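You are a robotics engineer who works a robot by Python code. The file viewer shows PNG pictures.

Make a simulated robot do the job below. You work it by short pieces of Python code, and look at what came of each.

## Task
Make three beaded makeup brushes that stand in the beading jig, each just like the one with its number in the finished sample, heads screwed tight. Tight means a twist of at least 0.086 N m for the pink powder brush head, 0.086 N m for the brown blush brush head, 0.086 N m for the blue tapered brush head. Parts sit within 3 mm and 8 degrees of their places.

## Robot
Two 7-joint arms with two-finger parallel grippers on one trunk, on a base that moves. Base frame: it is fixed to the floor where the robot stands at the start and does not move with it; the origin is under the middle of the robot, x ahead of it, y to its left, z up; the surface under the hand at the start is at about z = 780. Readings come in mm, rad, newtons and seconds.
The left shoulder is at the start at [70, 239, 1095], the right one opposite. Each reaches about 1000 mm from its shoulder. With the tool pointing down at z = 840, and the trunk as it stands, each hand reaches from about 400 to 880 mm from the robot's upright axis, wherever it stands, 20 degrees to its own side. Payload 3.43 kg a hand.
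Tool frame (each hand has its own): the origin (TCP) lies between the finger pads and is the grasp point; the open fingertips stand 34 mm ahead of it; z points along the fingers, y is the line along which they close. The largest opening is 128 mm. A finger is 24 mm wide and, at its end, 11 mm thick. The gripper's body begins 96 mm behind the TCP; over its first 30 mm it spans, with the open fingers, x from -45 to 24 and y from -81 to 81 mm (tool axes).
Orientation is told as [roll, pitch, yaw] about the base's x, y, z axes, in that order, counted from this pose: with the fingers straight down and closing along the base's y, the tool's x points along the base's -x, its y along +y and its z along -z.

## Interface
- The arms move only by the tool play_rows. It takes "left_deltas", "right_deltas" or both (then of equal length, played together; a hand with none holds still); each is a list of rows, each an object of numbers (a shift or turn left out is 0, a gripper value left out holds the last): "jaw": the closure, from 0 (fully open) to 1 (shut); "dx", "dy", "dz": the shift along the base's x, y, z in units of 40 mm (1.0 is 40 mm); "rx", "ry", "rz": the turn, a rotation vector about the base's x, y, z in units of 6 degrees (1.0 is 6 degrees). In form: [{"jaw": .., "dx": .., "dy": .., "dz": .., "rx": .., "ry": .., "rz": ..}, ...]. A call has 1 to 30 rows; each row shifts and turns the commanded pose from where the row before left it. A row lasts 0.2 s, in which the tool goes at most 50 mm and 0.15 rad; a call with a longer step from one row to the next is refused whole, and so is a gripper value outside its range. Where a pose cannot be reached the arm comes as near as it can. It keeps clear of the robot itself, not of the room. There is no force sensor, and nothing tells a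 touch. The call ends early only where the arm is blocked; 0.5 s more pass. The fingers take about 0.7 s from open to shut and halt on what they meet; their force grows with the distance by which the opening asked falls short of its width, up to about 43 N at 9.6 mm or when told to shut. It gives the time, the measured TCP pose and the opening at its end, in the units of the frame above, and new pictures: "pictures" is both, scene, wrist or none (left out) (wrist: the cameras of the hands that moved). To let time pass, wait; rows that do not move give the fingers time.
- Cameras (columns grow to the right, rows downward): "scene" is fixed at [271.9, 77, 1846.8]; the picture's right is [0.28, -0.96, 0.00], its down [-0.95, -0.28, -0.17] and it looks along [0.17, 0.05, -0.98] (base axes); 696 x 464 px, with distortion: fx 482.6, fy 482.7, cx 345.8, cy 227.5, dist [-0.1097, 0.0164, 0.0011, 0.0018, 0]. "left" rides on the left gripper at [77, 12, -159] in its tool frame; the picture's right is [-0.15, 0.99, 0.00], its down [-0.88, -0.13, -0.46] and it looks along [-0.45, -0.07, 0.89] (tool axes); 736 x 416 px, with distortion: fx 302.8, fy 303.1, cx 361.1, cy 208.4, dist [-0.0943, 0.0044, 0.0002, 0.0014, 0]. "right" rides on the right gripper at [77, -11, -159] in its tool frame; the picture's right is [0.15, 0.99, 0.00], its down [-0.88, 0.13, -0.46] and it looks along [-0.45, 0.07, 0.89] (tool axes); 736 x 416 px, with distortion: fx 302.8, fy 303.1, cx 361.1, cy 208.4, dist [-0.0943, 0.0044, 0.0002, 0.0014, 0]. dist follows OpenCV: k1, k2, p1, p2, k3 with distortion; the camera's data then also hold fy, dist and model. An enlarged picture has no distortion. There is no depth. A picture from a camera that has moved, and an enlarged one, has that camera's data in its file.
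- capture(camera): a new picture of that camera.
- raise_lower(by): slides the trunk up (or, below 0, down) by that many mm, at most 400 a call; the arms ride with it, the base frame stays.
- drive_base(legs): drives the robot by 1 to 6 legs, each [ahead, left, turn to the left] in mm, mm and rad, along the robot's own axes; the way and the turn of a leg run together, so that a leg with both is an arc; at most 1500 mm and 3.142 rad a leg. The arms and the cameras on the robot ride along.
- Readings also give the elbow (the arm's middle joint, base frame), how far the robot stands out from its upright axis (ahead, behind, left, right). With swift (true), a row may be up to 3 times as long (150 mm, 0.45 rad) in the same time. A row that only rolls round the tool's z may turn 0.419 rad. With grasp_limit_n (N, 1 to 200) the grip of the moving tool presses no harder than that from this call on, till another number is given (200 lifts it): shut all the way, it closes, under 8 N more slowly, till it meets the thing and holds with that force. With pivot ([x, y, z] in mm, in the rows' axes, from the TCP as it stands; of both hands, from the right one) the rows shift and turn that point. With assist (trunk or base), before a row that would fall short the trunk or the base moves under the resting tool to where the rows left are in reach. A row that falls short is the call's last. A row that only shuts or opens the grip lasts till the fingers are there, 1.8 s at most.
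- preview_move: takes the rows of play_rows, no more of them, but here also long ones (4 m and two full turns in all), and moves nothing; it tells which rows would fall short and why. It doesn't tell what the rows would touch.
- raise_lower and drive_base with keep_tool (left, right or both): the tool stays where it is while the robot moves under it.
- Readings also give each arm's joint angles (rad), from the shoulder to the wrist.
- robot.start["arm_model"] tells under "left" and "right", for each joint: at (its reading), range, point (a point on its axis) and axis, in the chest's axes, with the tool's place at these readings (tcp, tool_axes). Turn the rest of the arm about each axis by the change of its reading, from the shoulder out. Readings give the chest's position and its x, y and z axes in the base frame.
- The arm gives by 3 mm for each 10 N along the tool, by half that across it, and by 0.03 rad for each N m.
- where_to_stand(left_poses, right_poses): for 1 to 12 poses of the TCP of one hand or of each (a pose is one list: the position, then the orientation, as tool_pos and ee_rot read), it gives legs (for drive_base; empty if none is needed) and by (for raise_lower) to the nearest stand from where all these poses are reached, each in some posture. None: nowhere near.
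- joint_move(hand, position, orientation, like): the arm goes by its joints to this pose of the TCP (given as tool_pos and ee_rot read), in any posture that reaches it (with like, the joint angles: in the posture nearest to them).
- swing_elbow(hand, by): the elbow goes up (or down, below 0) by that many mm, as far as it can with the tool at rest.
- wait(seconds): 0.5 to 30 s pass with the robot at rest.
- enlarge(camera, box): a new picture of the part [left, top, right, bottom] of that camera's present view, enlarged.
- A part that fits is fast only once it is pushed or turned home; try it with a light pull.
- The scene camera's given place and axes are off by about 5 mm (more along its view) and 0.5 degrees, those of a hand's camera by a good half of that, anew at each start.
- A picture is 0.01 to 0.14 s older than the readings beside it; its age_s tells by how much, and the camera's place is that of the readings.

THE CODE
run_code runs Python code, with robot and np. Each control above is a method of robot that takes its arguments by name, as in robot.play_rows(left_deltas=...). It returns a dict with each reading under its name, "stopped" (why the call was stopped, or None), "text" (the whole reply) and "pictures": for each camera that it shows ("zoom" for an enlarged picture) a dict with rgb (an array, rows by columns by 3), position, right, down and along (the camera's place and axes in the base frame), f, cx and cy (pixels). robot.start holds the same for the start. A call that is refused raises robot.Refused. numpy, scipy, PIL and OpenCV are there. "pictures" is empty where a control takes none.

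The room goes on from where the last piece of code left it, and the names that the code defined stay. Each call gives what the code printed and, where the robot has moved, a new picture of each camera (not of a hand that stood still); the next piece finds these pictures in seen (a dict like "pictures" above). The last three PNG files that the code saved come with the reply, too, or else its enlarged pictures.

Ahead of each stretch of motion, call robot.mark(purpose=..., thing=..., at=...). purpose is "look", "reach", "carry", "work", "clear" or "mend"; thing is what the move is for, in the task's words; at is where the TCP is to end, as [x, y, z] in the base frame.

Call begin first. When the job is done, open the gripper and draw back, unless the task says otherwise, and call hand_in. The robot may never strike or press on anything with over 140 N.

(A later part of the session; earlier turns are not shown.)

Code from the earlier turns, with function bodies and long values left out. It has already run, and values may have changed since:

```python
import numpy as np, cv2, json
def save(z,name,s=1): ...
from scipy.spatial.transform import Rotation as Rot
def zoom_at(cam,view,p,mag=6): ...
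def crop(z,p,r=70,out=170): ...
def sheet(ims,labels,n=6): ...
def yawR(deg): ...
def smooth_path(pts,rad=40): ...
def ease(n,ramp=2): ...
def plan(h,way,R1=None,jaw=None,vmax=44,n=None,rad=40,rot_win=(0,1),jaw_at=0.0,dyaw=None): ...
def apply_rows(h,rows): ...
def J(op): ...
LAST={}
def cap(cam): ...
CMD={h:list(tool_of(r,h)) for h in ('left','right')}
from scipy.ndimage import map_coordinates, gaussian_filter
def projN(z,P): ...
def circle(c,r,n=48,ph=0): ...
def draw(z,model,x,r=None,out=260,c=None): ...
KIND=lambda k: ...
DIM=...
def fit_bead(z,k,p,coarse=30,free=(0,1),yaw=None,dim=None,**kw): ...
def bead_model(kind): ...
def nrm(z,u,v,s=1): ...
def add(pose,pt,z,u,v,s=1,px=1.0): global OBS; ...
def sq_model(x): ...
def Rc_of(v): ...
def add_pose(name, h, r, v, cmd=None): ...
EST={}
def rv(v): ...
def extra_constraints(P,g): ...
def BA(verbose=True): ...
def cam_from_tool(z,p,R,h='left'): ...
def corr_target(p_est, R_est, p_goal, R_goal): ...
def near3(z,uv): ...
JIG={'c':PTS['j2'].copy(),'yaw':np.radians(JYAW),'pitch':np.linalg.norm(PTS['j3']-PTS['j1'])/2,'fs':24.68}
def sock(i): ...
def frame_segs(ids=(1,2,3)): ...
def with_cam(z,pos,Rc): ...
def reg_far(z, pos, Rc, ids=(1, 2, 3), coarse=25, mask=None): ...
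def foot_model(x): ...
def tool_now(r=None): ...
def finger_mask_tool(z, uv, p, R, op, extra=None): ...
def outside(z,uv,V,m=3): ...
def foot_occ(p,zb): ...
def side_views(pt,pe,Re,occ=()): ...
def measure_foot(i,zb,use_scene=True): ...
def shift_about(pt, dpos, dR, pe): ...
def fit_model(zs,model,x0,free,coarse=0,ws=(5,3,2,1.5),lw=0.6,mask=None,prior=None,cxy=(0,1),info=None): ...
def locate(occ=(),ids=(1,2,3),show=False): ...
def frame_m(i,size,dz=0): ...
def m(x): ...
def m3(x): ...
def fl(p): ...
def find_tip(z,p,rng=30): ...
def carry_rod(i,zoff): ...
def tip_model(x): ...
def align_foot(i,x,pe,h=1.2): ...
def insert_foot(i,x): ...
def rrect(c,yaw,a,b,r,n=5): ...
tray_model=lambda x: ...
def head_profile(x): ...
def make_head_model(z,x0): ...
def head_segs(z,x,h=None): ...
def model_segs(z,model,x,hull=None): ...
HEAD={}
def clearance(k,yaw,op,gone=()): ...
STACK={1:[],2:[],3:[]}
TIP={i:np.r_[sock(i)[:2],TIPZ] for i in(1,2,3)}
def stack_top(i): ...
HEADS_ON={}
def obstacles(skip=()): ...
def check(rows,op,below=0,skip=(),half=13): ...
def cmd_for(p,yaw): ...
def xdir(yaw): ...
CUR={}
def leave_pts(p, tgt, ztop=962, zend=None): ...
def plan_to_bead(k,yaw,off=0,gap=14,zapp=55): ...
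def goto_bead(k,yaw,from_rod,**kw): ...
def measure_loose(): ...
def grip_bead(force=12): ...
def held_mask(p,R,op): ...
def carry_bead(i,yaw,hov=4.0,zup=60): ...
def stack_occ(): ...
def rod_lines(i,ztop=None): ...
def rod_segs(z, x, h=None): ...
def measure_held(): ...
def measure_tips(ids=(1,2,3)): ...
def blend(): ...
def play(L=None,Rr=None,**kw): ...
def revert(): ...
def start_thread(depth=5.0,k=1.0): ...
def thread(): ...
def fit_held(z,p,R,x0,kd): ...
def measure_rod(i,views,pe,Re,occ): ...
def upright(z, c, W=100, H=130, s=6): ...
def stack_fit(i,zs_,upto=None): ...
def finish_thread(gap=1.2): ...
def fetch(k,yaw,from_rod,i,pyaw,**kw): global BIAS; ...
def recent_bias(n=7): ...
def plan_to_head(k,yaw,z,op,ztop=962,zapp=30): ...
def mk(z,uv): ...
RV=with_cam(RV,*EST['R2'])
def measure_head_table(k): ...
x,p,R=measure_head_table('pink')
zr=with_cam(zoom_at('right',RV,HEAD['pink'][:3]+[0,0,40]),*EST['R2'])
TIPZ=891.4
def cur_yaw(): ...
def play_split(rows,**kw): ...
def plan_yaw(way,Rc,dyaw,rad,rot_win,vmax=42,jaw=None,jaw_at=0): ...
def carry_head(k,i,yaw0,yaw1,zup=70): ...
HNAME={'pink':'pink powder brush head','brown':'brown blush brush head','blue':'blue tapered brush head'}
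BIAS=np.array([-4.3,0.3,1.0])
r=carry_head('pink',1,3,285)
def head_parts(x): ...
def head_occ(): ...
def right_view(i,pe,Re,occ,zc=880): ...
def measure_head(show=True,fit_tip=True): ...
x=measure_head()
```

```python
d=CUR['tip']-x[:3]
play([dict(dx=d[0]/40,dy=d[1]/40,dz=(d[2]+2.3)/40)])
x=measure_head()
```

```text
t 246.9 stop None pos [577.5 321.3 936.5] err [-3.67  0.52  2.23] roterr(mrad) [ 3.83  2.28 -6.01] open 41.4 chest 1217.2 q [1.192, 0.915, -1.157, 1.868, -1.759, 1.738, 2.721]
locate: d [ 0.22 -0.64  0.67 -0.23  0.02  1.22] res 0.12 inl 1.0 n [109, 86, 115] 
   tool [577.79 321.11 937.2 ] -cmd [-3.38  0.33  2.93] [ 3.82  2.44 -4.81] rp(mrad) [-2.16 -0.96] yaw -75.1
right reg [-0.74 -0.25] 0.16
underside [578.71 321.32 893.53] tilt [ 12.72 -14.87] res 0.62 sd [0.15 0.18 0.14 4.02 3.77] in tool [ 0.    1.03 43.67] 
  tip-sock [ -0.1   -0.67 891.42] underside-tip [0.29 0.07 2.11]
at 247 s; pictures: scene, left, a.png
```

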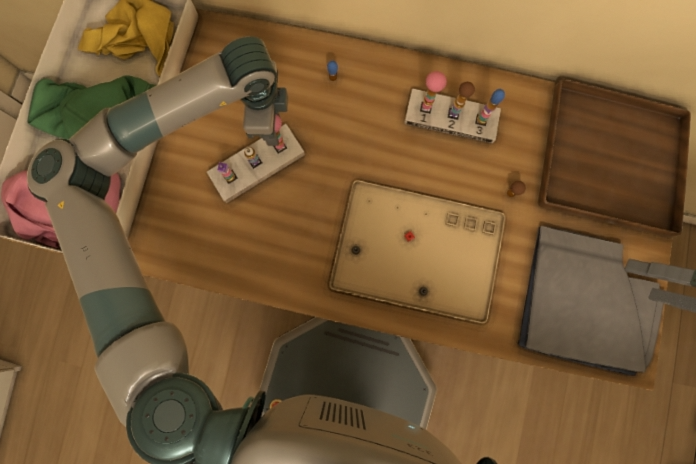

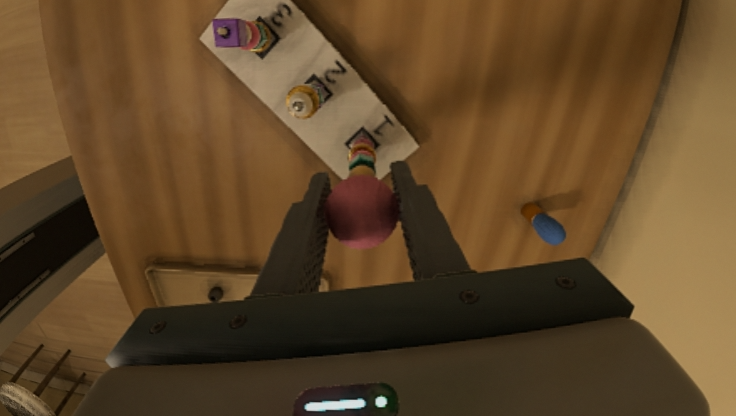

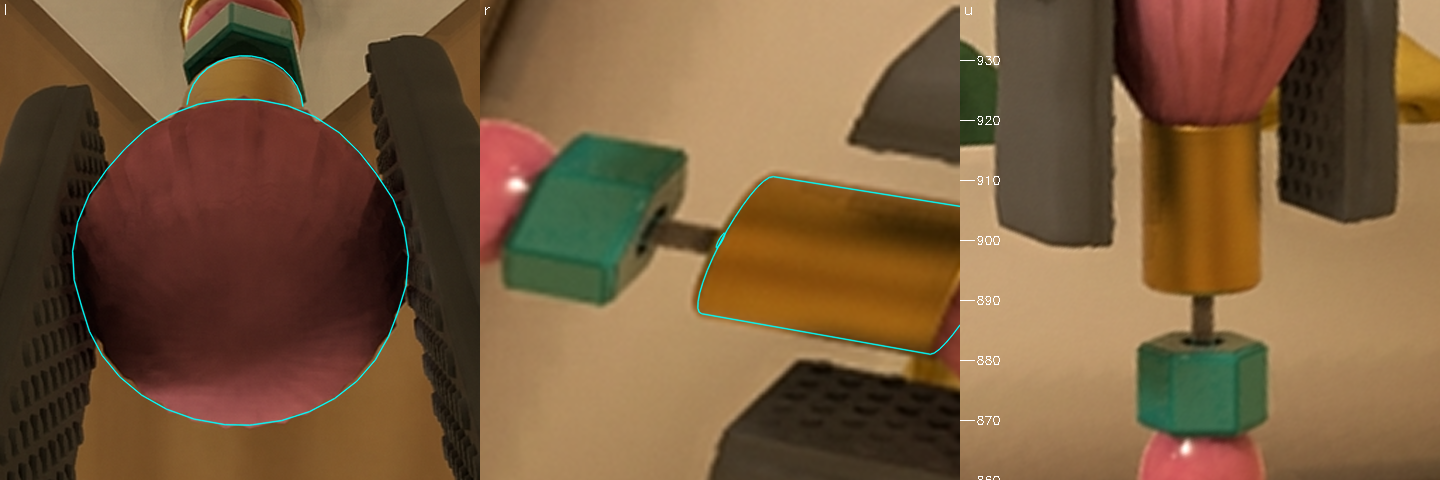

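```python
TIP[1]=np.r_[CUR['tip'][:2],TIPZ]; CUR['und']=CUR['Re'].T@(x[:3]-CUR['pe']); BIAS=CUR['pe']-CMD['left'][0]
d=CUR['tip']-x[:3]
robot.mark(purpose="work",thing="screw the pink powder brush head onto rod 1",at=[578,321,927])
play([dict(dx=0.7*d[0]/40,dy=0.7*d[1]/40,dz=-1.5/40),dict(dz=-2/40),dict(dz=-2/40)])
x=measure_head(fit_tip=False)
```

```text
t 248.2 stop None pos [577.2 321.5 930.4] err [-3.77  0.76  1.63] roterr(mrad) [ 4.27  4.47 -4.01] open 41.4 chest 1217.2 q [1.183, 0.913, -1.161, 1.866, -1.768, 1.728, 2.717]
locate: d [ 0.2  -0.62  0.77 -0.23 -0.    0.51] res 0.11 inl 1.0 n [112, 85, 119] 
   tool [578.15 320.82 930.83] -cmd [-2.82  0.08  2.06] [ 4.86  3.81 -4.14] rp(mrad) [-3.21  0.39] yaw -75.06
right reg [-0.81 -0.23] 0.15
underside [578.69 321.66 887.21] tilt [23.74 -7.85] res 0.59 sd [0.16 0.17 0.16 3.78 3.86] in tool [ 0.65  0.88 43.62] 
  tip-sock [ -0.1   -0.67 891.4 ] underside-tip [ 0.27  0.41 -4.19]
at 248 s; pictures: scene, left, a.png
```

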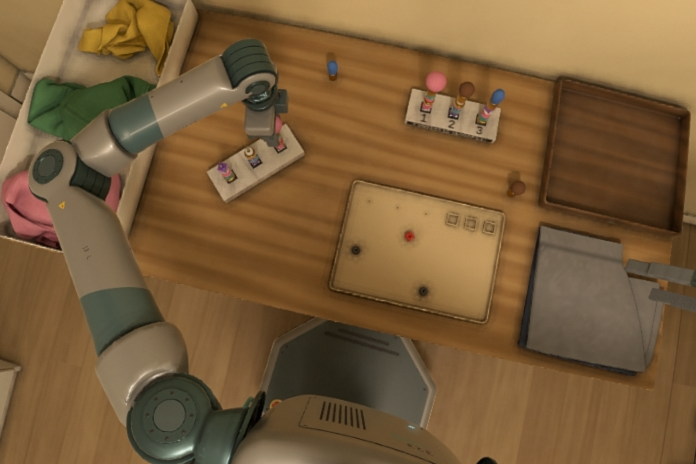

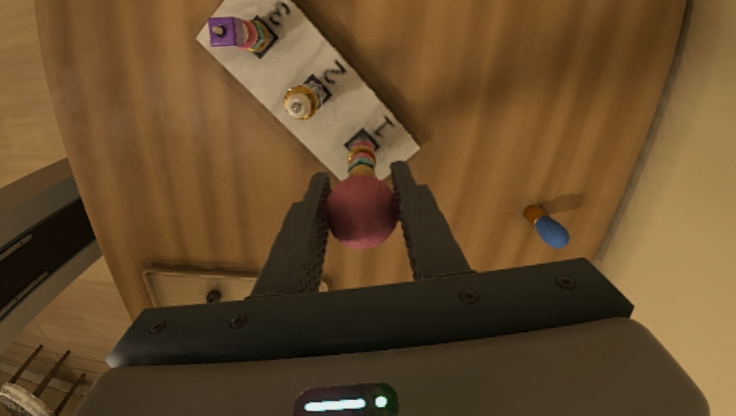

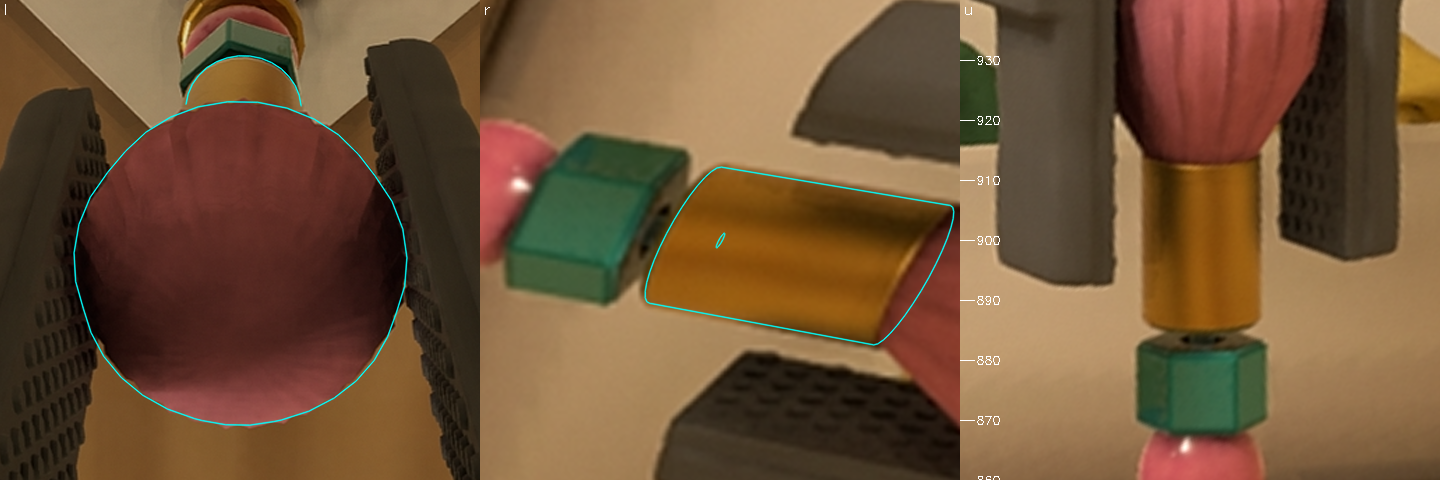

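```python
play([dict(dz=-1.3/40),dict(dz=-1.2/40)])
x=measure_head(fit_tip=False)
```

```text
t 248.6 stop None pos [577.2 321.4 930. ] err [-3.77  0.66  3.73] roterr(mrad) [ 5.05  1.57 -6.01] open 41.4 chest 1217.2 q [1.182, 0.913, -1.161, 1.866, -1.77, 1.728, 2.717]
locate: d [ 0.04 -0.67  0.77 -0.21  0.14  1.15] res 0.11 inl 1.0 n [112, 85, 120] 
   tool [577.96 320.66 930.49] -cmd [-3.01 -0.08  4.22] [ 5.21  2.03 -4.59] rp(mrad) [-1.4   0.27] yaw -75.09
right reg [-0.66 -0.18] 0.12
underside [578.85 321.44 886.85] tilt [ 22.51 -14.87] res 0.62 sd [0.18 0.23 0.16 4.74 4.2 ] in tool [ 0.51  1.13 43.64] 
  tip-sock [ -0.1   -0.67 891.4 ] underside-tip [ 0.43  0.19 -4.55]
at 249 s; pictures: scene, a.png
```

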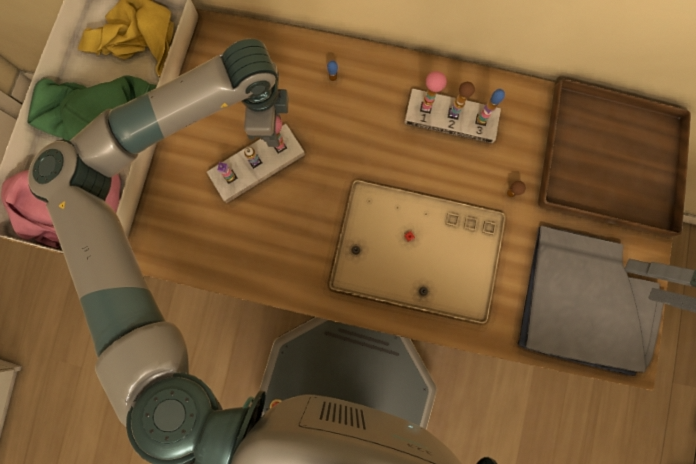

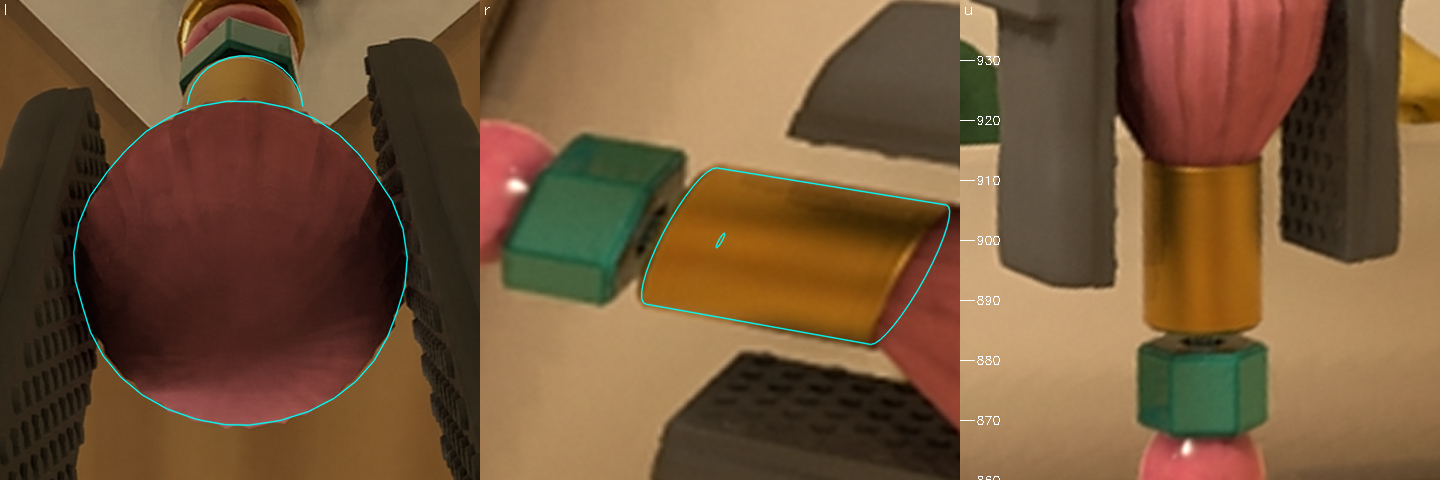

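```python
def roll_rows(deg,step=0.39):
    # positive = clockwise seen from above (about the tool's own z)
    a=np.radians(deg); ax=CMD['left'][1][:,2]
    for n in range(1,31):
        u=ease(n,1)
        if np.max(np.diff(u))*abs(a)<=step: break
    return [dict(zip(('rx','ry','rz'),map(float,ax*np.degrees(a*du)/6))) for du in np.diff(u)]
def unwrap(z,x,zs,n=720):
    zz,rr=head_profile(x); th=np.arange(n)*2*np.pi/n; Rm=rv([x[12]/1000,x[13]/1000,0])
    r=np.interp(zs,zz,rr); dr=(np.interp(zs+1,zz,rr)-np.interp(zs-1,zz,rr))/2
    P=np.stack([r[:,None]*np.cos(th),r[:,None]*np.sin(th),zs[:,None]+0*th],-1)@Rm.T+x[:3]
    N=np.stack([np.cos(th)+0*r[:,None],np.sin(th)+0*r[:,None],-dr[:,None]+0*th],-1); N/=np.linalg.norm(N,axis=2)[...,None]
    D=z['position']-P; D/=np.linalg.norm(D,axis=2)[...,None]; vis=(N*D).sum(2)
    uv=projN(z,P.reshape(-1,3)); g=np.log(z['rgb'].astype(np.float32).sum(2)+20)
    T=map_coordinates(g,[uv[:,1],uv[:,0]],order=1,mode='nearest').reshape(len(zs),n)
    ok=finger_mask_tool(z,uv,CUR['pe'],CUR['Re'],LAST['r']['left_opening']+2).reshape(len(zs),n) if z['position'][1]<-300 else True
    H,W=g.shape; ins=((uv[:,0]>2)&(uv[:,0]<W-3)&(uv[:,1]>2)&(uv[:,1]<H-3)).reshape(len(zs),n)
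    return T,(vis>0.3)&ok&ins
def tex():
    x=CUR['x']; H=x[5]; fh=x[4]
    T,M=unwrap(CUR['zl'],x,np.linspace(fh+0.55*(H-fh),H-1.5,40))
    from scipy.ndimage import gaussian_filter1d as g1
    Mf=M.astype(float); lo=g1(T*Mf,12,axis=1,mode='wrap')/np.maximum(g1(Mf,12,axis=1,mode='wrap'),1e-3)
    return np.clip(g1((T-lo)*Mf,1,axis=1,mode='wrap'),-0.03,0.03),M
def turn_between(a,b):
    (A,Ma),(B,Mb)=a,b; f=lambda U,V:np.fft.irfft((np.conj(np.fft.rfft(U,axis=1))*np.fft.rfft(V,axis=1)).sum(0))
    c=f(A*Ma,B*Mb)/np.sqrt(np.maximum(f(A*A*Ma,Mb*1.),1e-9)*np.maximum(f(Ma*1.,B*B*Mb),1e-9))
    pk=[j for j in np.argsort(-c) if c[j]>=c[j-1] and c[j]>=c[(j+1)%len(c)]][:3]
    return [(float((-j*0.5)%360),round(float(c[j]),2)) for j in pk]   # clockwise degrees
TEX=[tex()]; IM=[CUR['zl']]
CUR['und']=CUR['Re'].T@(x[:3]-CUR['pe'])
rows=roll_rows(160); print(len(rows)); r=play(rows)
BIAS=recent_bias(2); x=measure_head(fit_tip=False); TEX.append(tex()); IM.append(CUR['zl']); print(turn_between(TEX[-2],TEX[-1]))
save(np.vstack([np.clip(128+t[0]*4000,0,255).astype(np.uint8).repeat(3,0) for t in TEX]),'b.png',1.5)
```

```text
9
t 251.0 stop None pos [578.  320.7 928.8] err [-2.97 -0.04  2.53] roterr(mrad) [ 0.22  4.37 -2.68] open 41.4 chest 1215.5 q [1.274, 0.934, -1.29, 1.862, -1.723, 1.655, -0.059]
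locate: d [-0.02 -0.53 -0.04 -0.29  0.    0.03] res 0.1 inl 1.0 n [93, 0, 0] 
   tool [577.68 320.61 929.08] -cmd [-3.29 -0.13  2.8 ] [-0.55  4.52 -1.01] rp(mrad) [6.56 2.55] yaw 125.12
right reg [-0.67 -0.13] 0.14
underside [578.36 320.4  886.3 ] tilt [-11.2  -16.23] res 0.8 sd [0.22 0.18 0.22 3.65 4.75] in tool [ 0.45 -0.72 42.77] 
  tip-sock [ -0.1   -0.67 891.4 ] underside-tip [-0.06 -0.85 -5.1 ]
[(160.0, 0.45), (102.5, 0.21), (340.0, 0.18)]
at 251 s; pictures: scene, left, a.png, b.png
```

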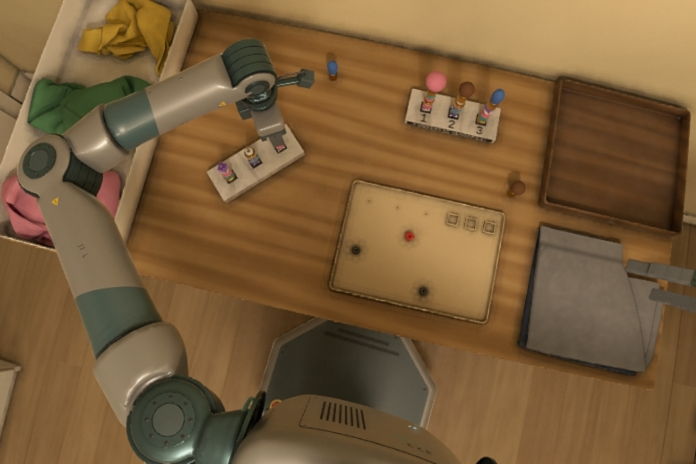

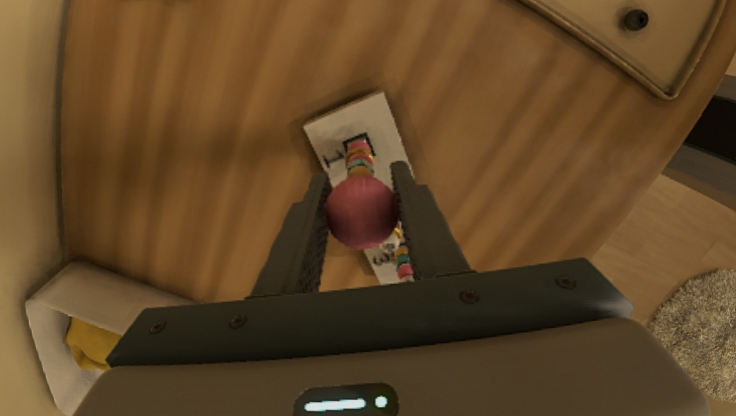

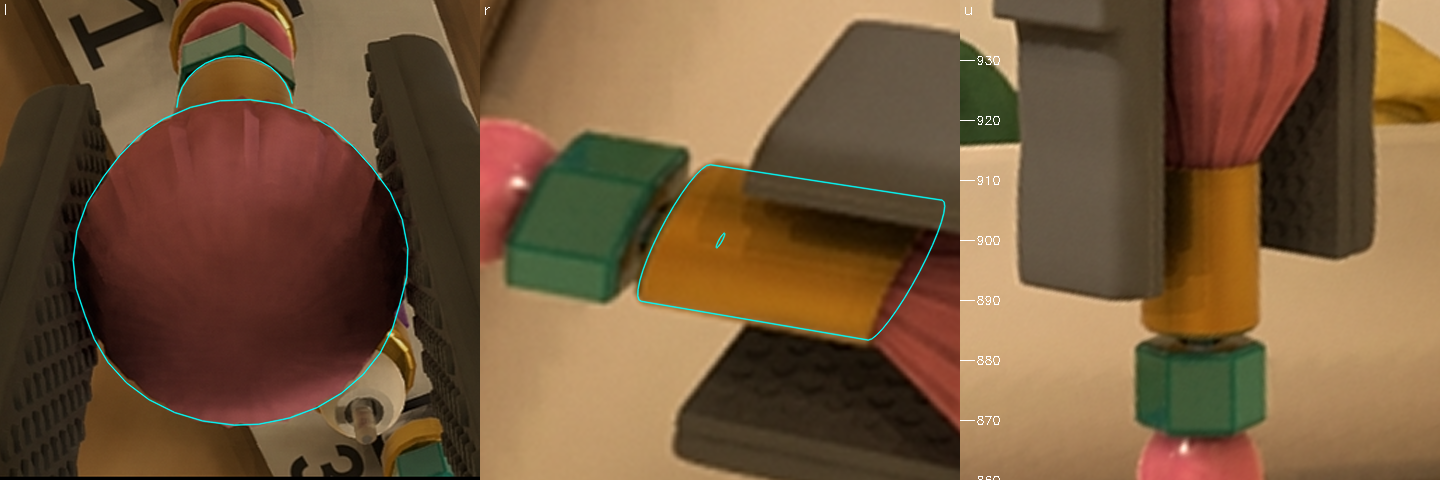

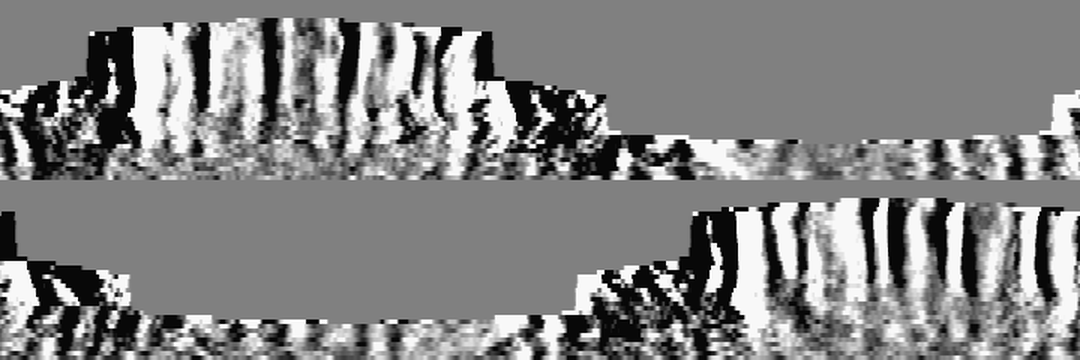

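```python
def top_bead_z():
    i=CUR['rod']; k=STACK[i][-1]; kd=KIND(k); zr=CUR['zr']; A=head_parts(CUR['x'])[0]
    x0=[*TIP[i][:2],stack_top(i),JIG['yaw']+np.radians(30 if kd=='teal' else 45),*DIM[kd][:2],0]
    below=np.r_[circle(np.r_[TIP[i][:2],stack_top(i)-DIM[kd][1]+1],11,16),circle(np.r_[TIP[i][:2],850],11,16)]
    mk=lambda z,uv:outside(z,uv,A,1)&finger_mask_tool(z,uv,CUR['pe'],CUR['Re'],LAST['r']['left_opening'])
    x,e=fit_model([zr],bead_model(kd),x0,[0,2]+([3] if kd in('teal','purp') else []),ws=(4,3,2),mask=mk)
    print('top bead z',x[2].round(2),'yaw',np.degrees(x[3]-x0[3]).round(1),'gap',(CUR['x'][2]-x[2]).round(2),'res',round(e,2)); return x
top_bead_z()
rows=[dict(dz=-1.5/40)]+roll_rows(160); r=play(rows)
BIAS=recent_bias(1); x=measure_head(fit_tip=False); top_bead_z(); TEX.append(tex()); IM.append(CUR['zl']); print(turn_between(TEX[-2],TEX[-1]),turn_between(TEX[0],TEX[-1]))
print([l for l in r['text'].split('\n') if 'allow' in l])
```

```text
top bead z 882.46 yaw 12.4 gap 3.84 res 0.26
t 253.5 stop None pos [576.3 320.8 927.1] err [-4.67  0.06  2.33] roterr(mrad) [ 1.21  3.48 -1.14] open 41.4 chest 1216.8 q [1.351, 0.946, -1.408, 1.864, -1.696, 1.588, -2.843]
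locate: d [ 0.77 -0.22  0.53 -0.11 -0.42  0.12] res 0.22 inl 0.88 n [87, 45] 
   tool [577.97 321.02 928.15] -cmd [-3.    0.29  3.38] [ 2.83  1.56 -0.63] rp(mrad) [-2.57 -0.65] yaw -34.86
right reg [-0.67 -0.24] 0.14
underside [578.   321.69 885.37] tilt [19.92  9.88] res 0.92 sd [0.21 0.19 0.28 4.16 4.54] in tool [ 0.38  0.67 42.78] 
  tip-sock [ -0.1   -0.67 891.4 ] underside-tip [-0.42  0.44 -6.03]
top bead z 882.42 yaw 12.7 gap 2.95 res 0.21
[(159.0, 0.29), (216.0, 0.23), (228.0, 0.22)] [(319.0, 0.49), (330.0, 0.31), (342.5, 0.2)]
["left joints allow a turn about the tool's z of: [0.175, -5.934]"]
at 254 s; pictures: scene, left, a.png
```

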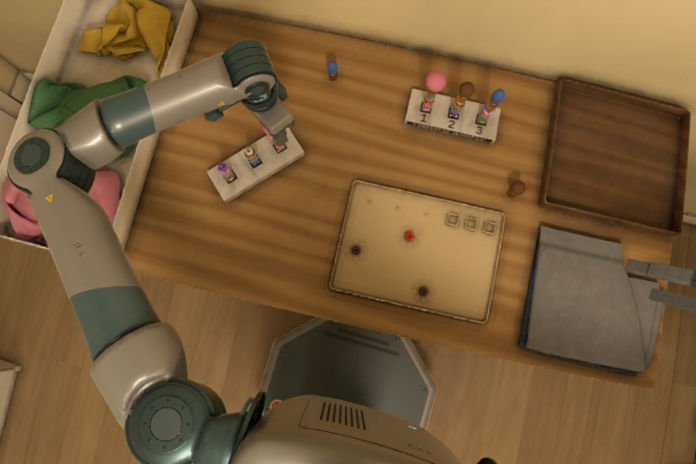

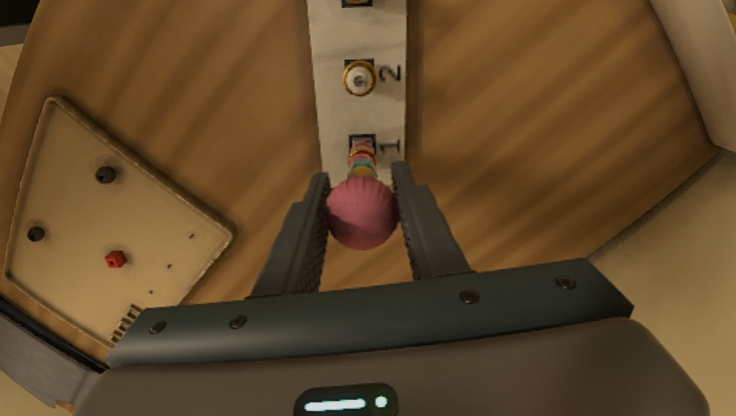

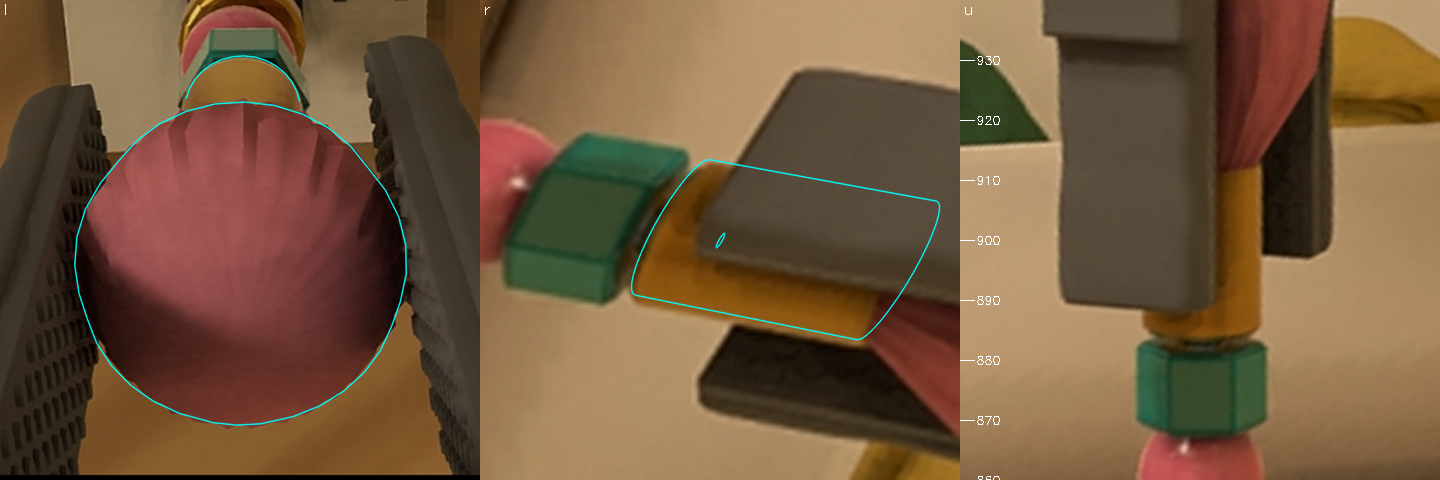

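```python
def rewind(deg,op,force,dz=0):
    play([dict(jaw=J(op))])
    rows=roll_rows(-deg)
    if dz: rows=rows+[dict(dz=dz/40)]
    play(rows)
def regrip(force):
    r=play([dict(jaw=1.0)],grasp_limit_n=force); return r
def look(prev=True):
    global BIAS
    BIAS=recent_bias(1); x=measure_head(fit_tip=False); CUR['und']=CUR['Re'].T@(x[:3]-CUR['pe']); top_bead_z(); TEX.append(tex()); IM.append(CUR['zl'])
    if prev: print('turned',turn_between(TEX[-2],TEX[-1]))
    return x
rewind(320,52,5)
CUR['und']=np.array([0,0,41.8]); regrip(5); x=look()
```

```text
t 254.3 stop None pos [577.7 320.7 925.6] err [-3.27 -0.04  0.83] roterr(mrad) [ 3.99  3.98 -1.14] open 52.1 chest 1216.7 q [1.349, 0.946, -1.41, 1.866, -1.698, 1.587, -2.843]
t 258.9 stop None pos [577.  318.7 926.3] err [-3.97 -2.04  1.53] roterr(mrad) [ 1.71 -1.39 -4.  ] open 52.1 chest 1214.2 q [1.178, 0.913, -1.161, 1.869, -1.775, 1.719, 2.724]
t 260.9 stop None pos [576.5 319.2 926.5] err [-4.47 -1.54  1.73] roterr(mrad) [-1.97  0.72 -3.01] open 40.1 chest 1214.2 q [1.178, 0.915, -1.159, 1.868, -1.768, 1.721, 2.721]
locate: d [ 0.67 -0.28  0.24 -0.04 -0.25  0.94] res 0.13 inl 1.0 n [113, 86, 120] 
   tool [577.43 319.61 926.72] -cmd [-3.55 -1.12  1.94] [-0.65  0.72 -1.29] rp(mrad) [-1.65 -5.72] yaw -74.9
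right reg [-0.77 -0.12] 0.12
underside [578.05 322.07 886.07] tilt [ 17.97 -19.81] res 0.64 sd [0.18 0.24 0.18 4.97 4.26] in tool [ 2.44  1.31 40.63] 
  tip-sock [ -0.1   -0.67 891.4 ] underside-tip [-0.37  0.82 -5.33]
top bead z 882.69 yaw 12.1 gap 3.38 res 0.13
turned [(38.5, 0.32), (50.0, 0.32), (26.0, 0.26)]
at 261 s; pictures: scene, left, a.png
```

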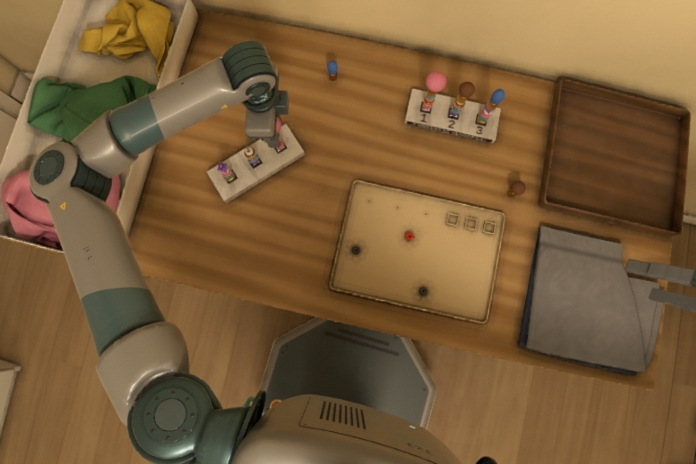

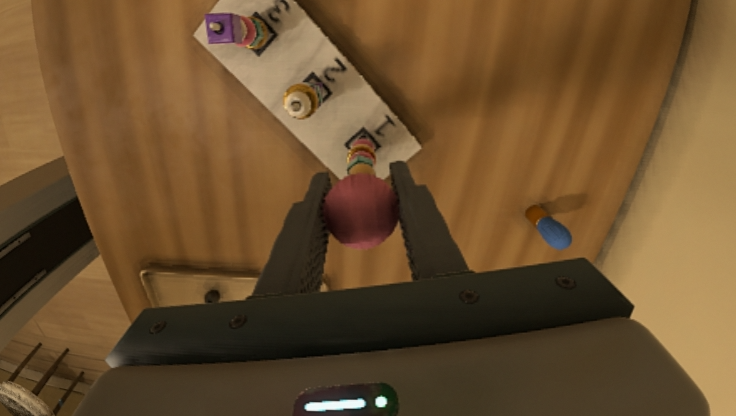

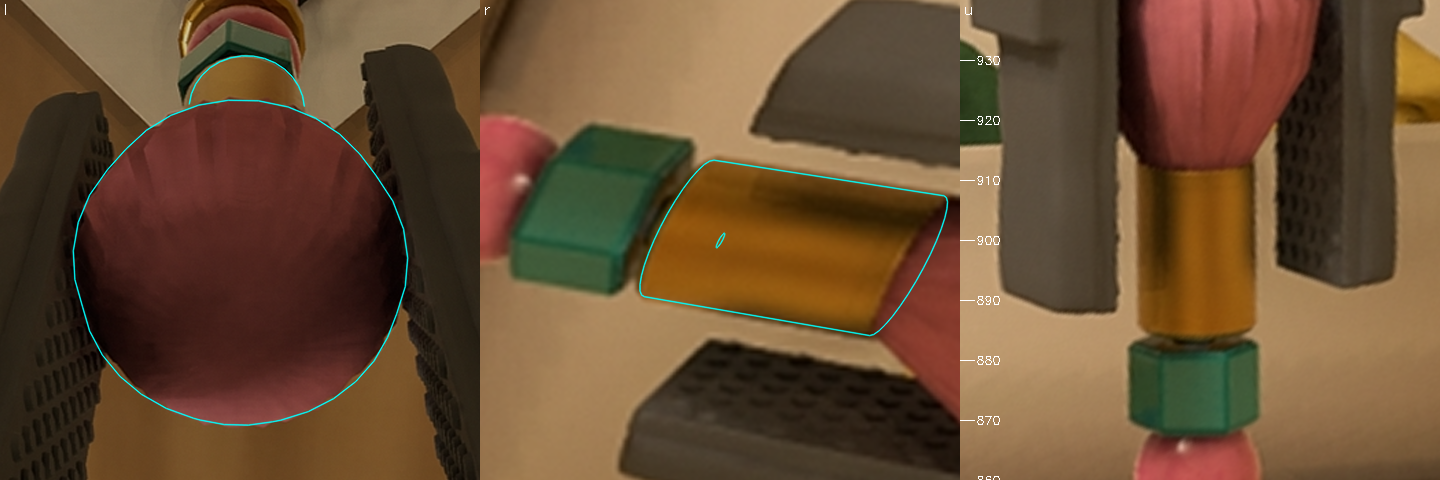

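```python
def right_tex():
    x=CUR['x']; fh=x[4]; H=x[5]
    z=with_cam(zoom_at('right',RV,x[:3]+[0,0,30]),CUR['zr']['position'],EST['R2'][1])
    T,M=unwrap(z,x,np.linspace(fh+2,fh+0.7*(H-fh),30))
    from scipy.ndimage import gaussian_filter1d as g1
    Mf=M.astype(float); lo=g1(T*Mf,14,axis=1,mode='wrap')/np.maximum(g1(Mf,14,axis=1,mode='wrap'),1e-3)
    CUR['up']=upright(z,x[:3]+[0,0,30],70,90,6)
    return np.clip(g1((T-lo)*Mf,1,axis=1,mode='wrap'),-0.05,0.05),M
RT=[right_tex()]; UP=[CUR['up']]
def stroke(deg,dz=0,dxy=(0,0)):
    rows=([dict(dx=dxy[0]/40,dy=dxy[1]/40,dz=dz/40)] if (dz or any(dxy)) else [])+roll_rows(deg)
    r=play(rows); look(); RT.append(right_tex()); UP.append(CUR['up']); print('right cam turn',turn_between(RT[-2],RT[-1]))
    save(np.hstack(UP[-2:]+[cv2.resize(crop(z_,CUR['x'][:3]+[0,0,50],r=130,out=540),(540,540)) if False else cv2.resize(z_['rgb'][:,160:576],(540,540)) for z_ in IM[-2:]]),'b.png')
stroke(180,-1.3,(0.7,1.0))
```

```text
t 263.7 stop None pos [577.6 320.9 925.2] err [-4.07 -0.84  1.73] roterr(mrad) [-0.64  7.3  -2.63] open 40.1 chest 1214.3 q [1.276, 0.934, -1.302, 1.857, -1.724, 1.644, -0.414]
locate: d [ 0.23 -0.33 -0.05 -0.18 -0.13  0.03] res 0.06 inl 1.0 n [114, 0, 0] 
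   tool [578.83 320.7  925.17] -cmd [-2.84 -1.03  1.7 ] [-1.04  6.55 -1.76] rp(mrad) [7.38 4.58] yaw 105.07
right reg [-0.81 -0.21] 0.13
underside [579.09 319.44 885.4 ] tilt [1.8  3.55] res 0.59 sd [0.18 0.18 0.18 3.77 4.32] in tool [ 1.1  -0.21 39.78] 
  tip-sock [ -0.1   -0.67 891.4 ] underside-tip [ 0.67 -1.81 -6.  ]
top bead z 882.25 yaw 12.0 gap 3.15 res 0.14
turned [(180.0, 0.47), (11.0, 0.23), (0.0, 0.2)]
right cam turn [(234.5, 1.0), (235.5, 1.0), (251.5, 0.71)]
at 264 s; pictures: scene, left, a.png, b.png
```

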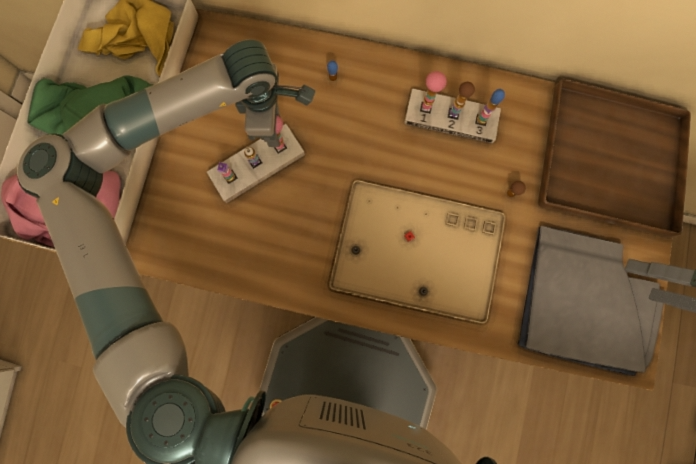

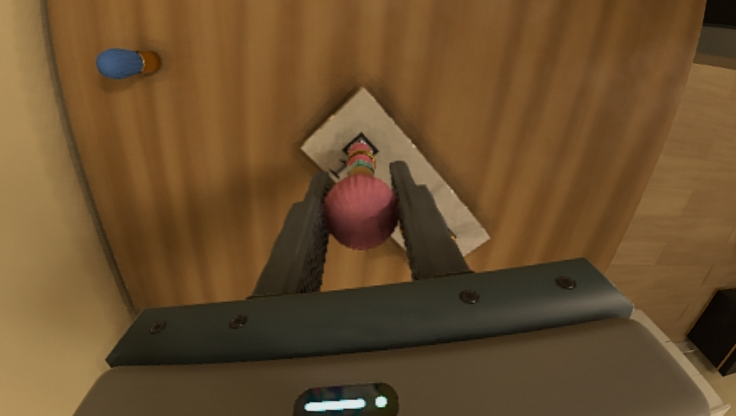

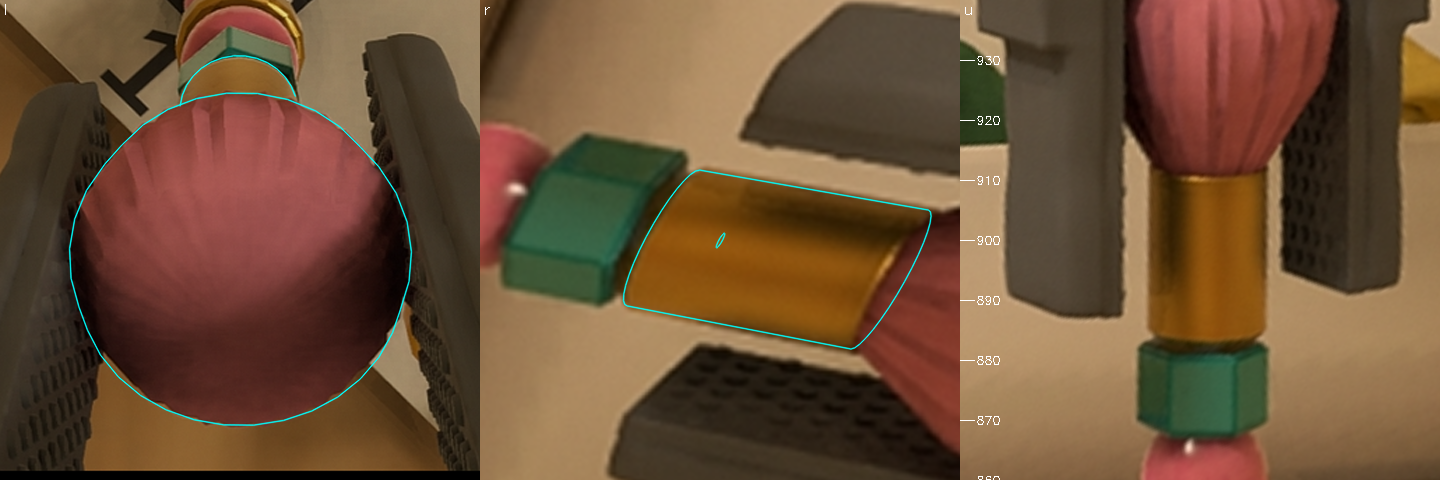

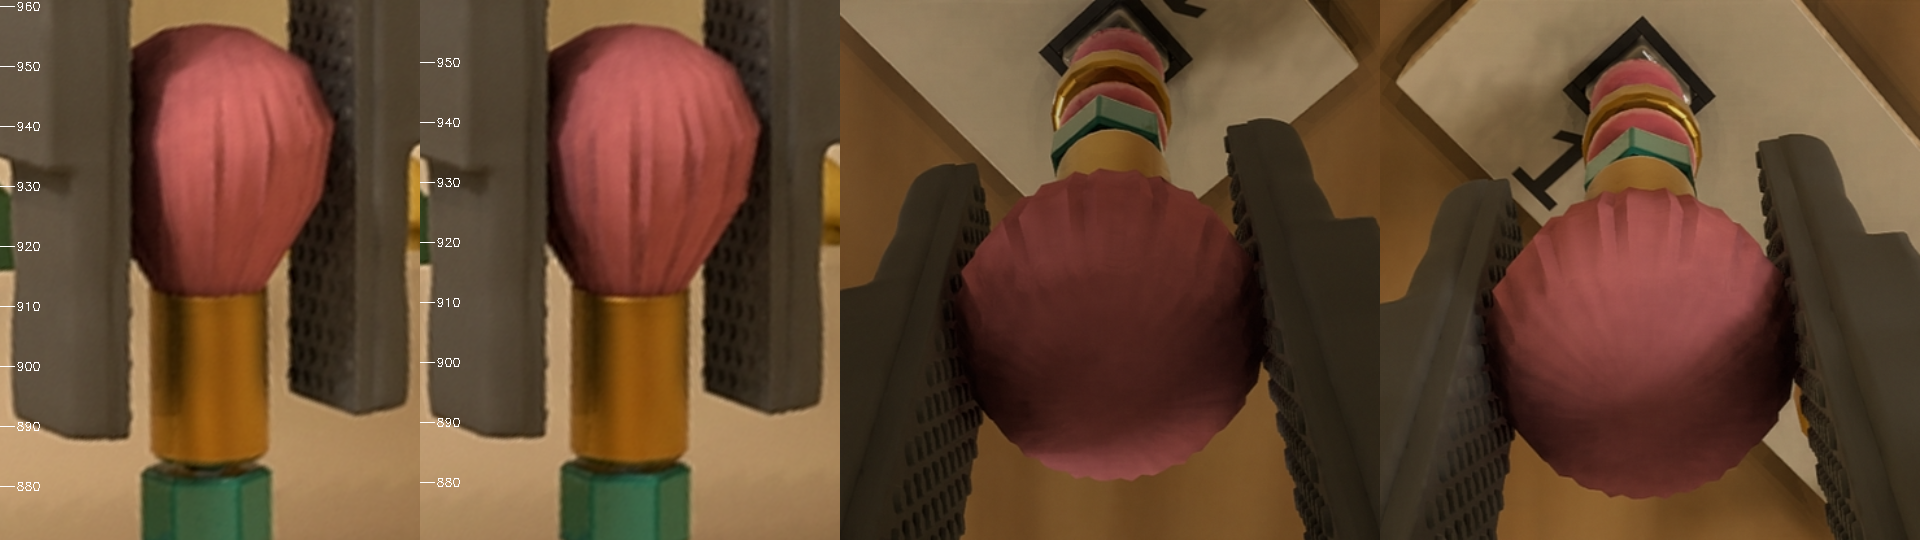

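```python
stroke(140,-0.6)
```

```text
t 266.0 stop None pos [579.6 321.  923.4] err [-2.07 -0.74  0.53] roterr(mrad) [ 3.84 -3.24 -3.12] open 40.1 chest 1214.0 q [1.36, 0.944, -1.421, 1.862, -1.698, 1.581, -2.845]
locate: d [-0.09 -0.3   0.44 -0.15  0.07  0.3 ] res 0.24 inl 0.85 n [87, 37] 
   tool [579.55 320.26 924.49] -cmd [-2.12 -1.48  1.62] [ 3.48 -2.99 -2.8 ] rp(mrad) [ 0.56 -4.  ] yaw -34.99
right reg [-0.64 -0.01] 0.14
underside [577.66 322.01 884.74] tilt [15.35  9.44] res 0.82 sd [0.21 0.26 0.39 5.14 4.45] in tool [ 2.71  0.33 39.74] 
  tip-sock [ -0.1   -0.67 891.4 ] underside-tip [-0.75  0.76 -6.66]
top bead z 882.53 yaw 13.4 gap 2.21 res 0.1
turned [(146.5, 0.28), (171.0, 0.27), (219.5, 0.25)]
right cam turn [(0.0, 0.0), (359.5, 0.0), (359.0, 0.0)]
at 266 s; pictures: scene, left, a.png, b.png
```

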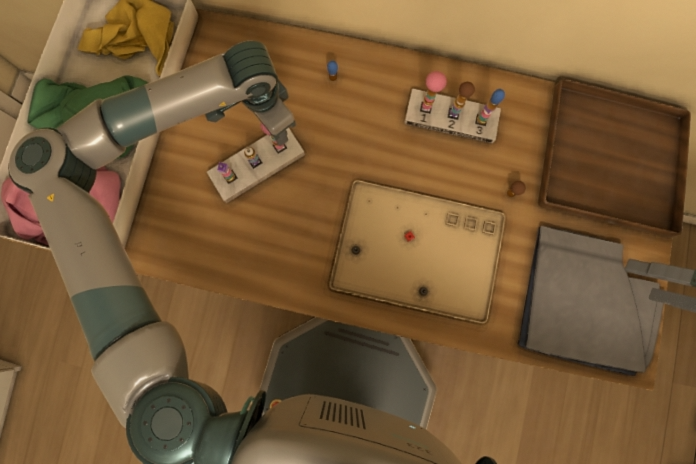

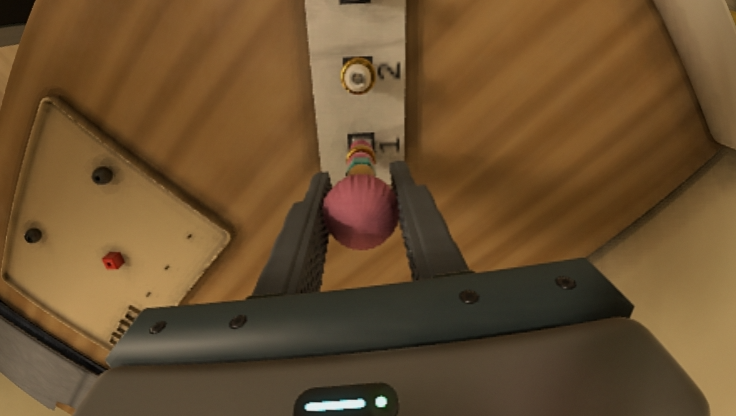

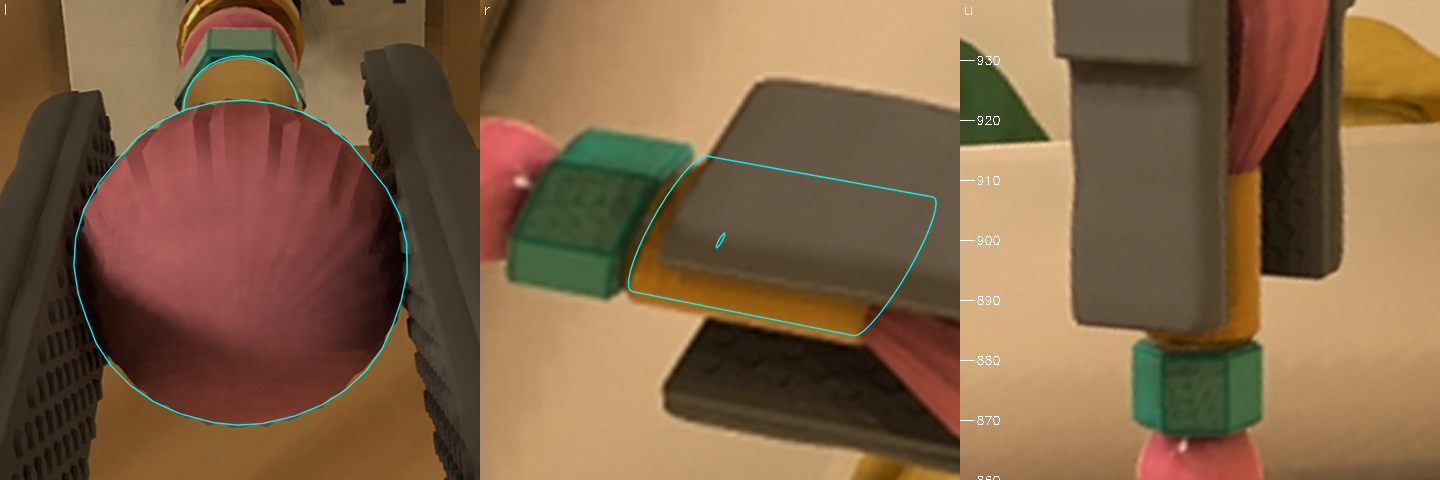

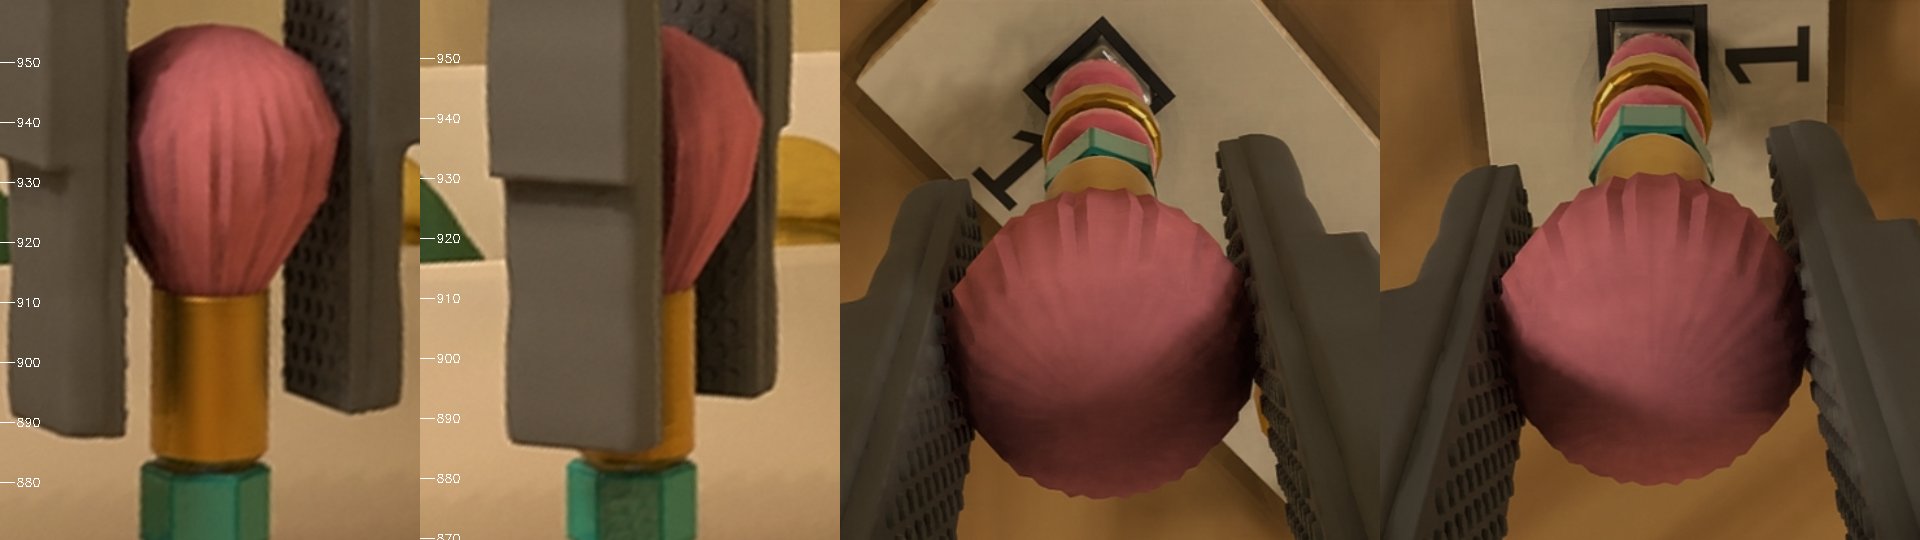

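```python
rewind(320,52,5)
CUR['und']=np.array([0.5,0,39.8]); x=look(False); RT.append(right_tex()); UP.append(CUR['up']); save(CUR['up'],'b.png')
```

```text
t 266.6 stop None pos [579.1 321.2 923.9] err [-2.57 -0.54  1.03] roterr(mrad) [ 4.41 -2.42 -3.13] open 52.0 chest 1214.0 q [1.36, 0.944, -1.419, 1.864, -1.696, 1.583, -2.843]
t 270.4 stop None pos [578.1 320.4 924.7] err [-3.57 -1.34  1.83] roterr(mrad) [ 3.64 -0.87 -2.  ] open 52.0 chest 1216.6 q [1.171, 0.915, -1.155, 1.866, -1.78, 1.721, 2.716]
locate: d [ 0.61  0.11  0.68  0.25 -0.14 -0.34] res 0.13 inl 0.95 n [115, 89, 122] 
   tool [578.71 321.22 925.44] -cmd [-2.96 -0.51  2.57] [ 4.75 -2.03 -1.76] rp(mrad) [ 2.42 -1.23] yaw -74.93
right reg [-0.75 -0.23] 0.12
underside [578.9  322.62 885.17] tilt [17.1  -5.55] res 0.71 sd [0.17 0.18 0.15 3.8  3.65] in tool [ 1.34  0.45 40.27] 
  tip-sock [ -0.1   -0.67 891.4 ] underside-tip [ 0.48  1.37 -6.23]
top bead z 882.65 yaw 14.2 gap 2.52 res 0.13
at 270 s; pictures: scene, left, a.png, b.png
```

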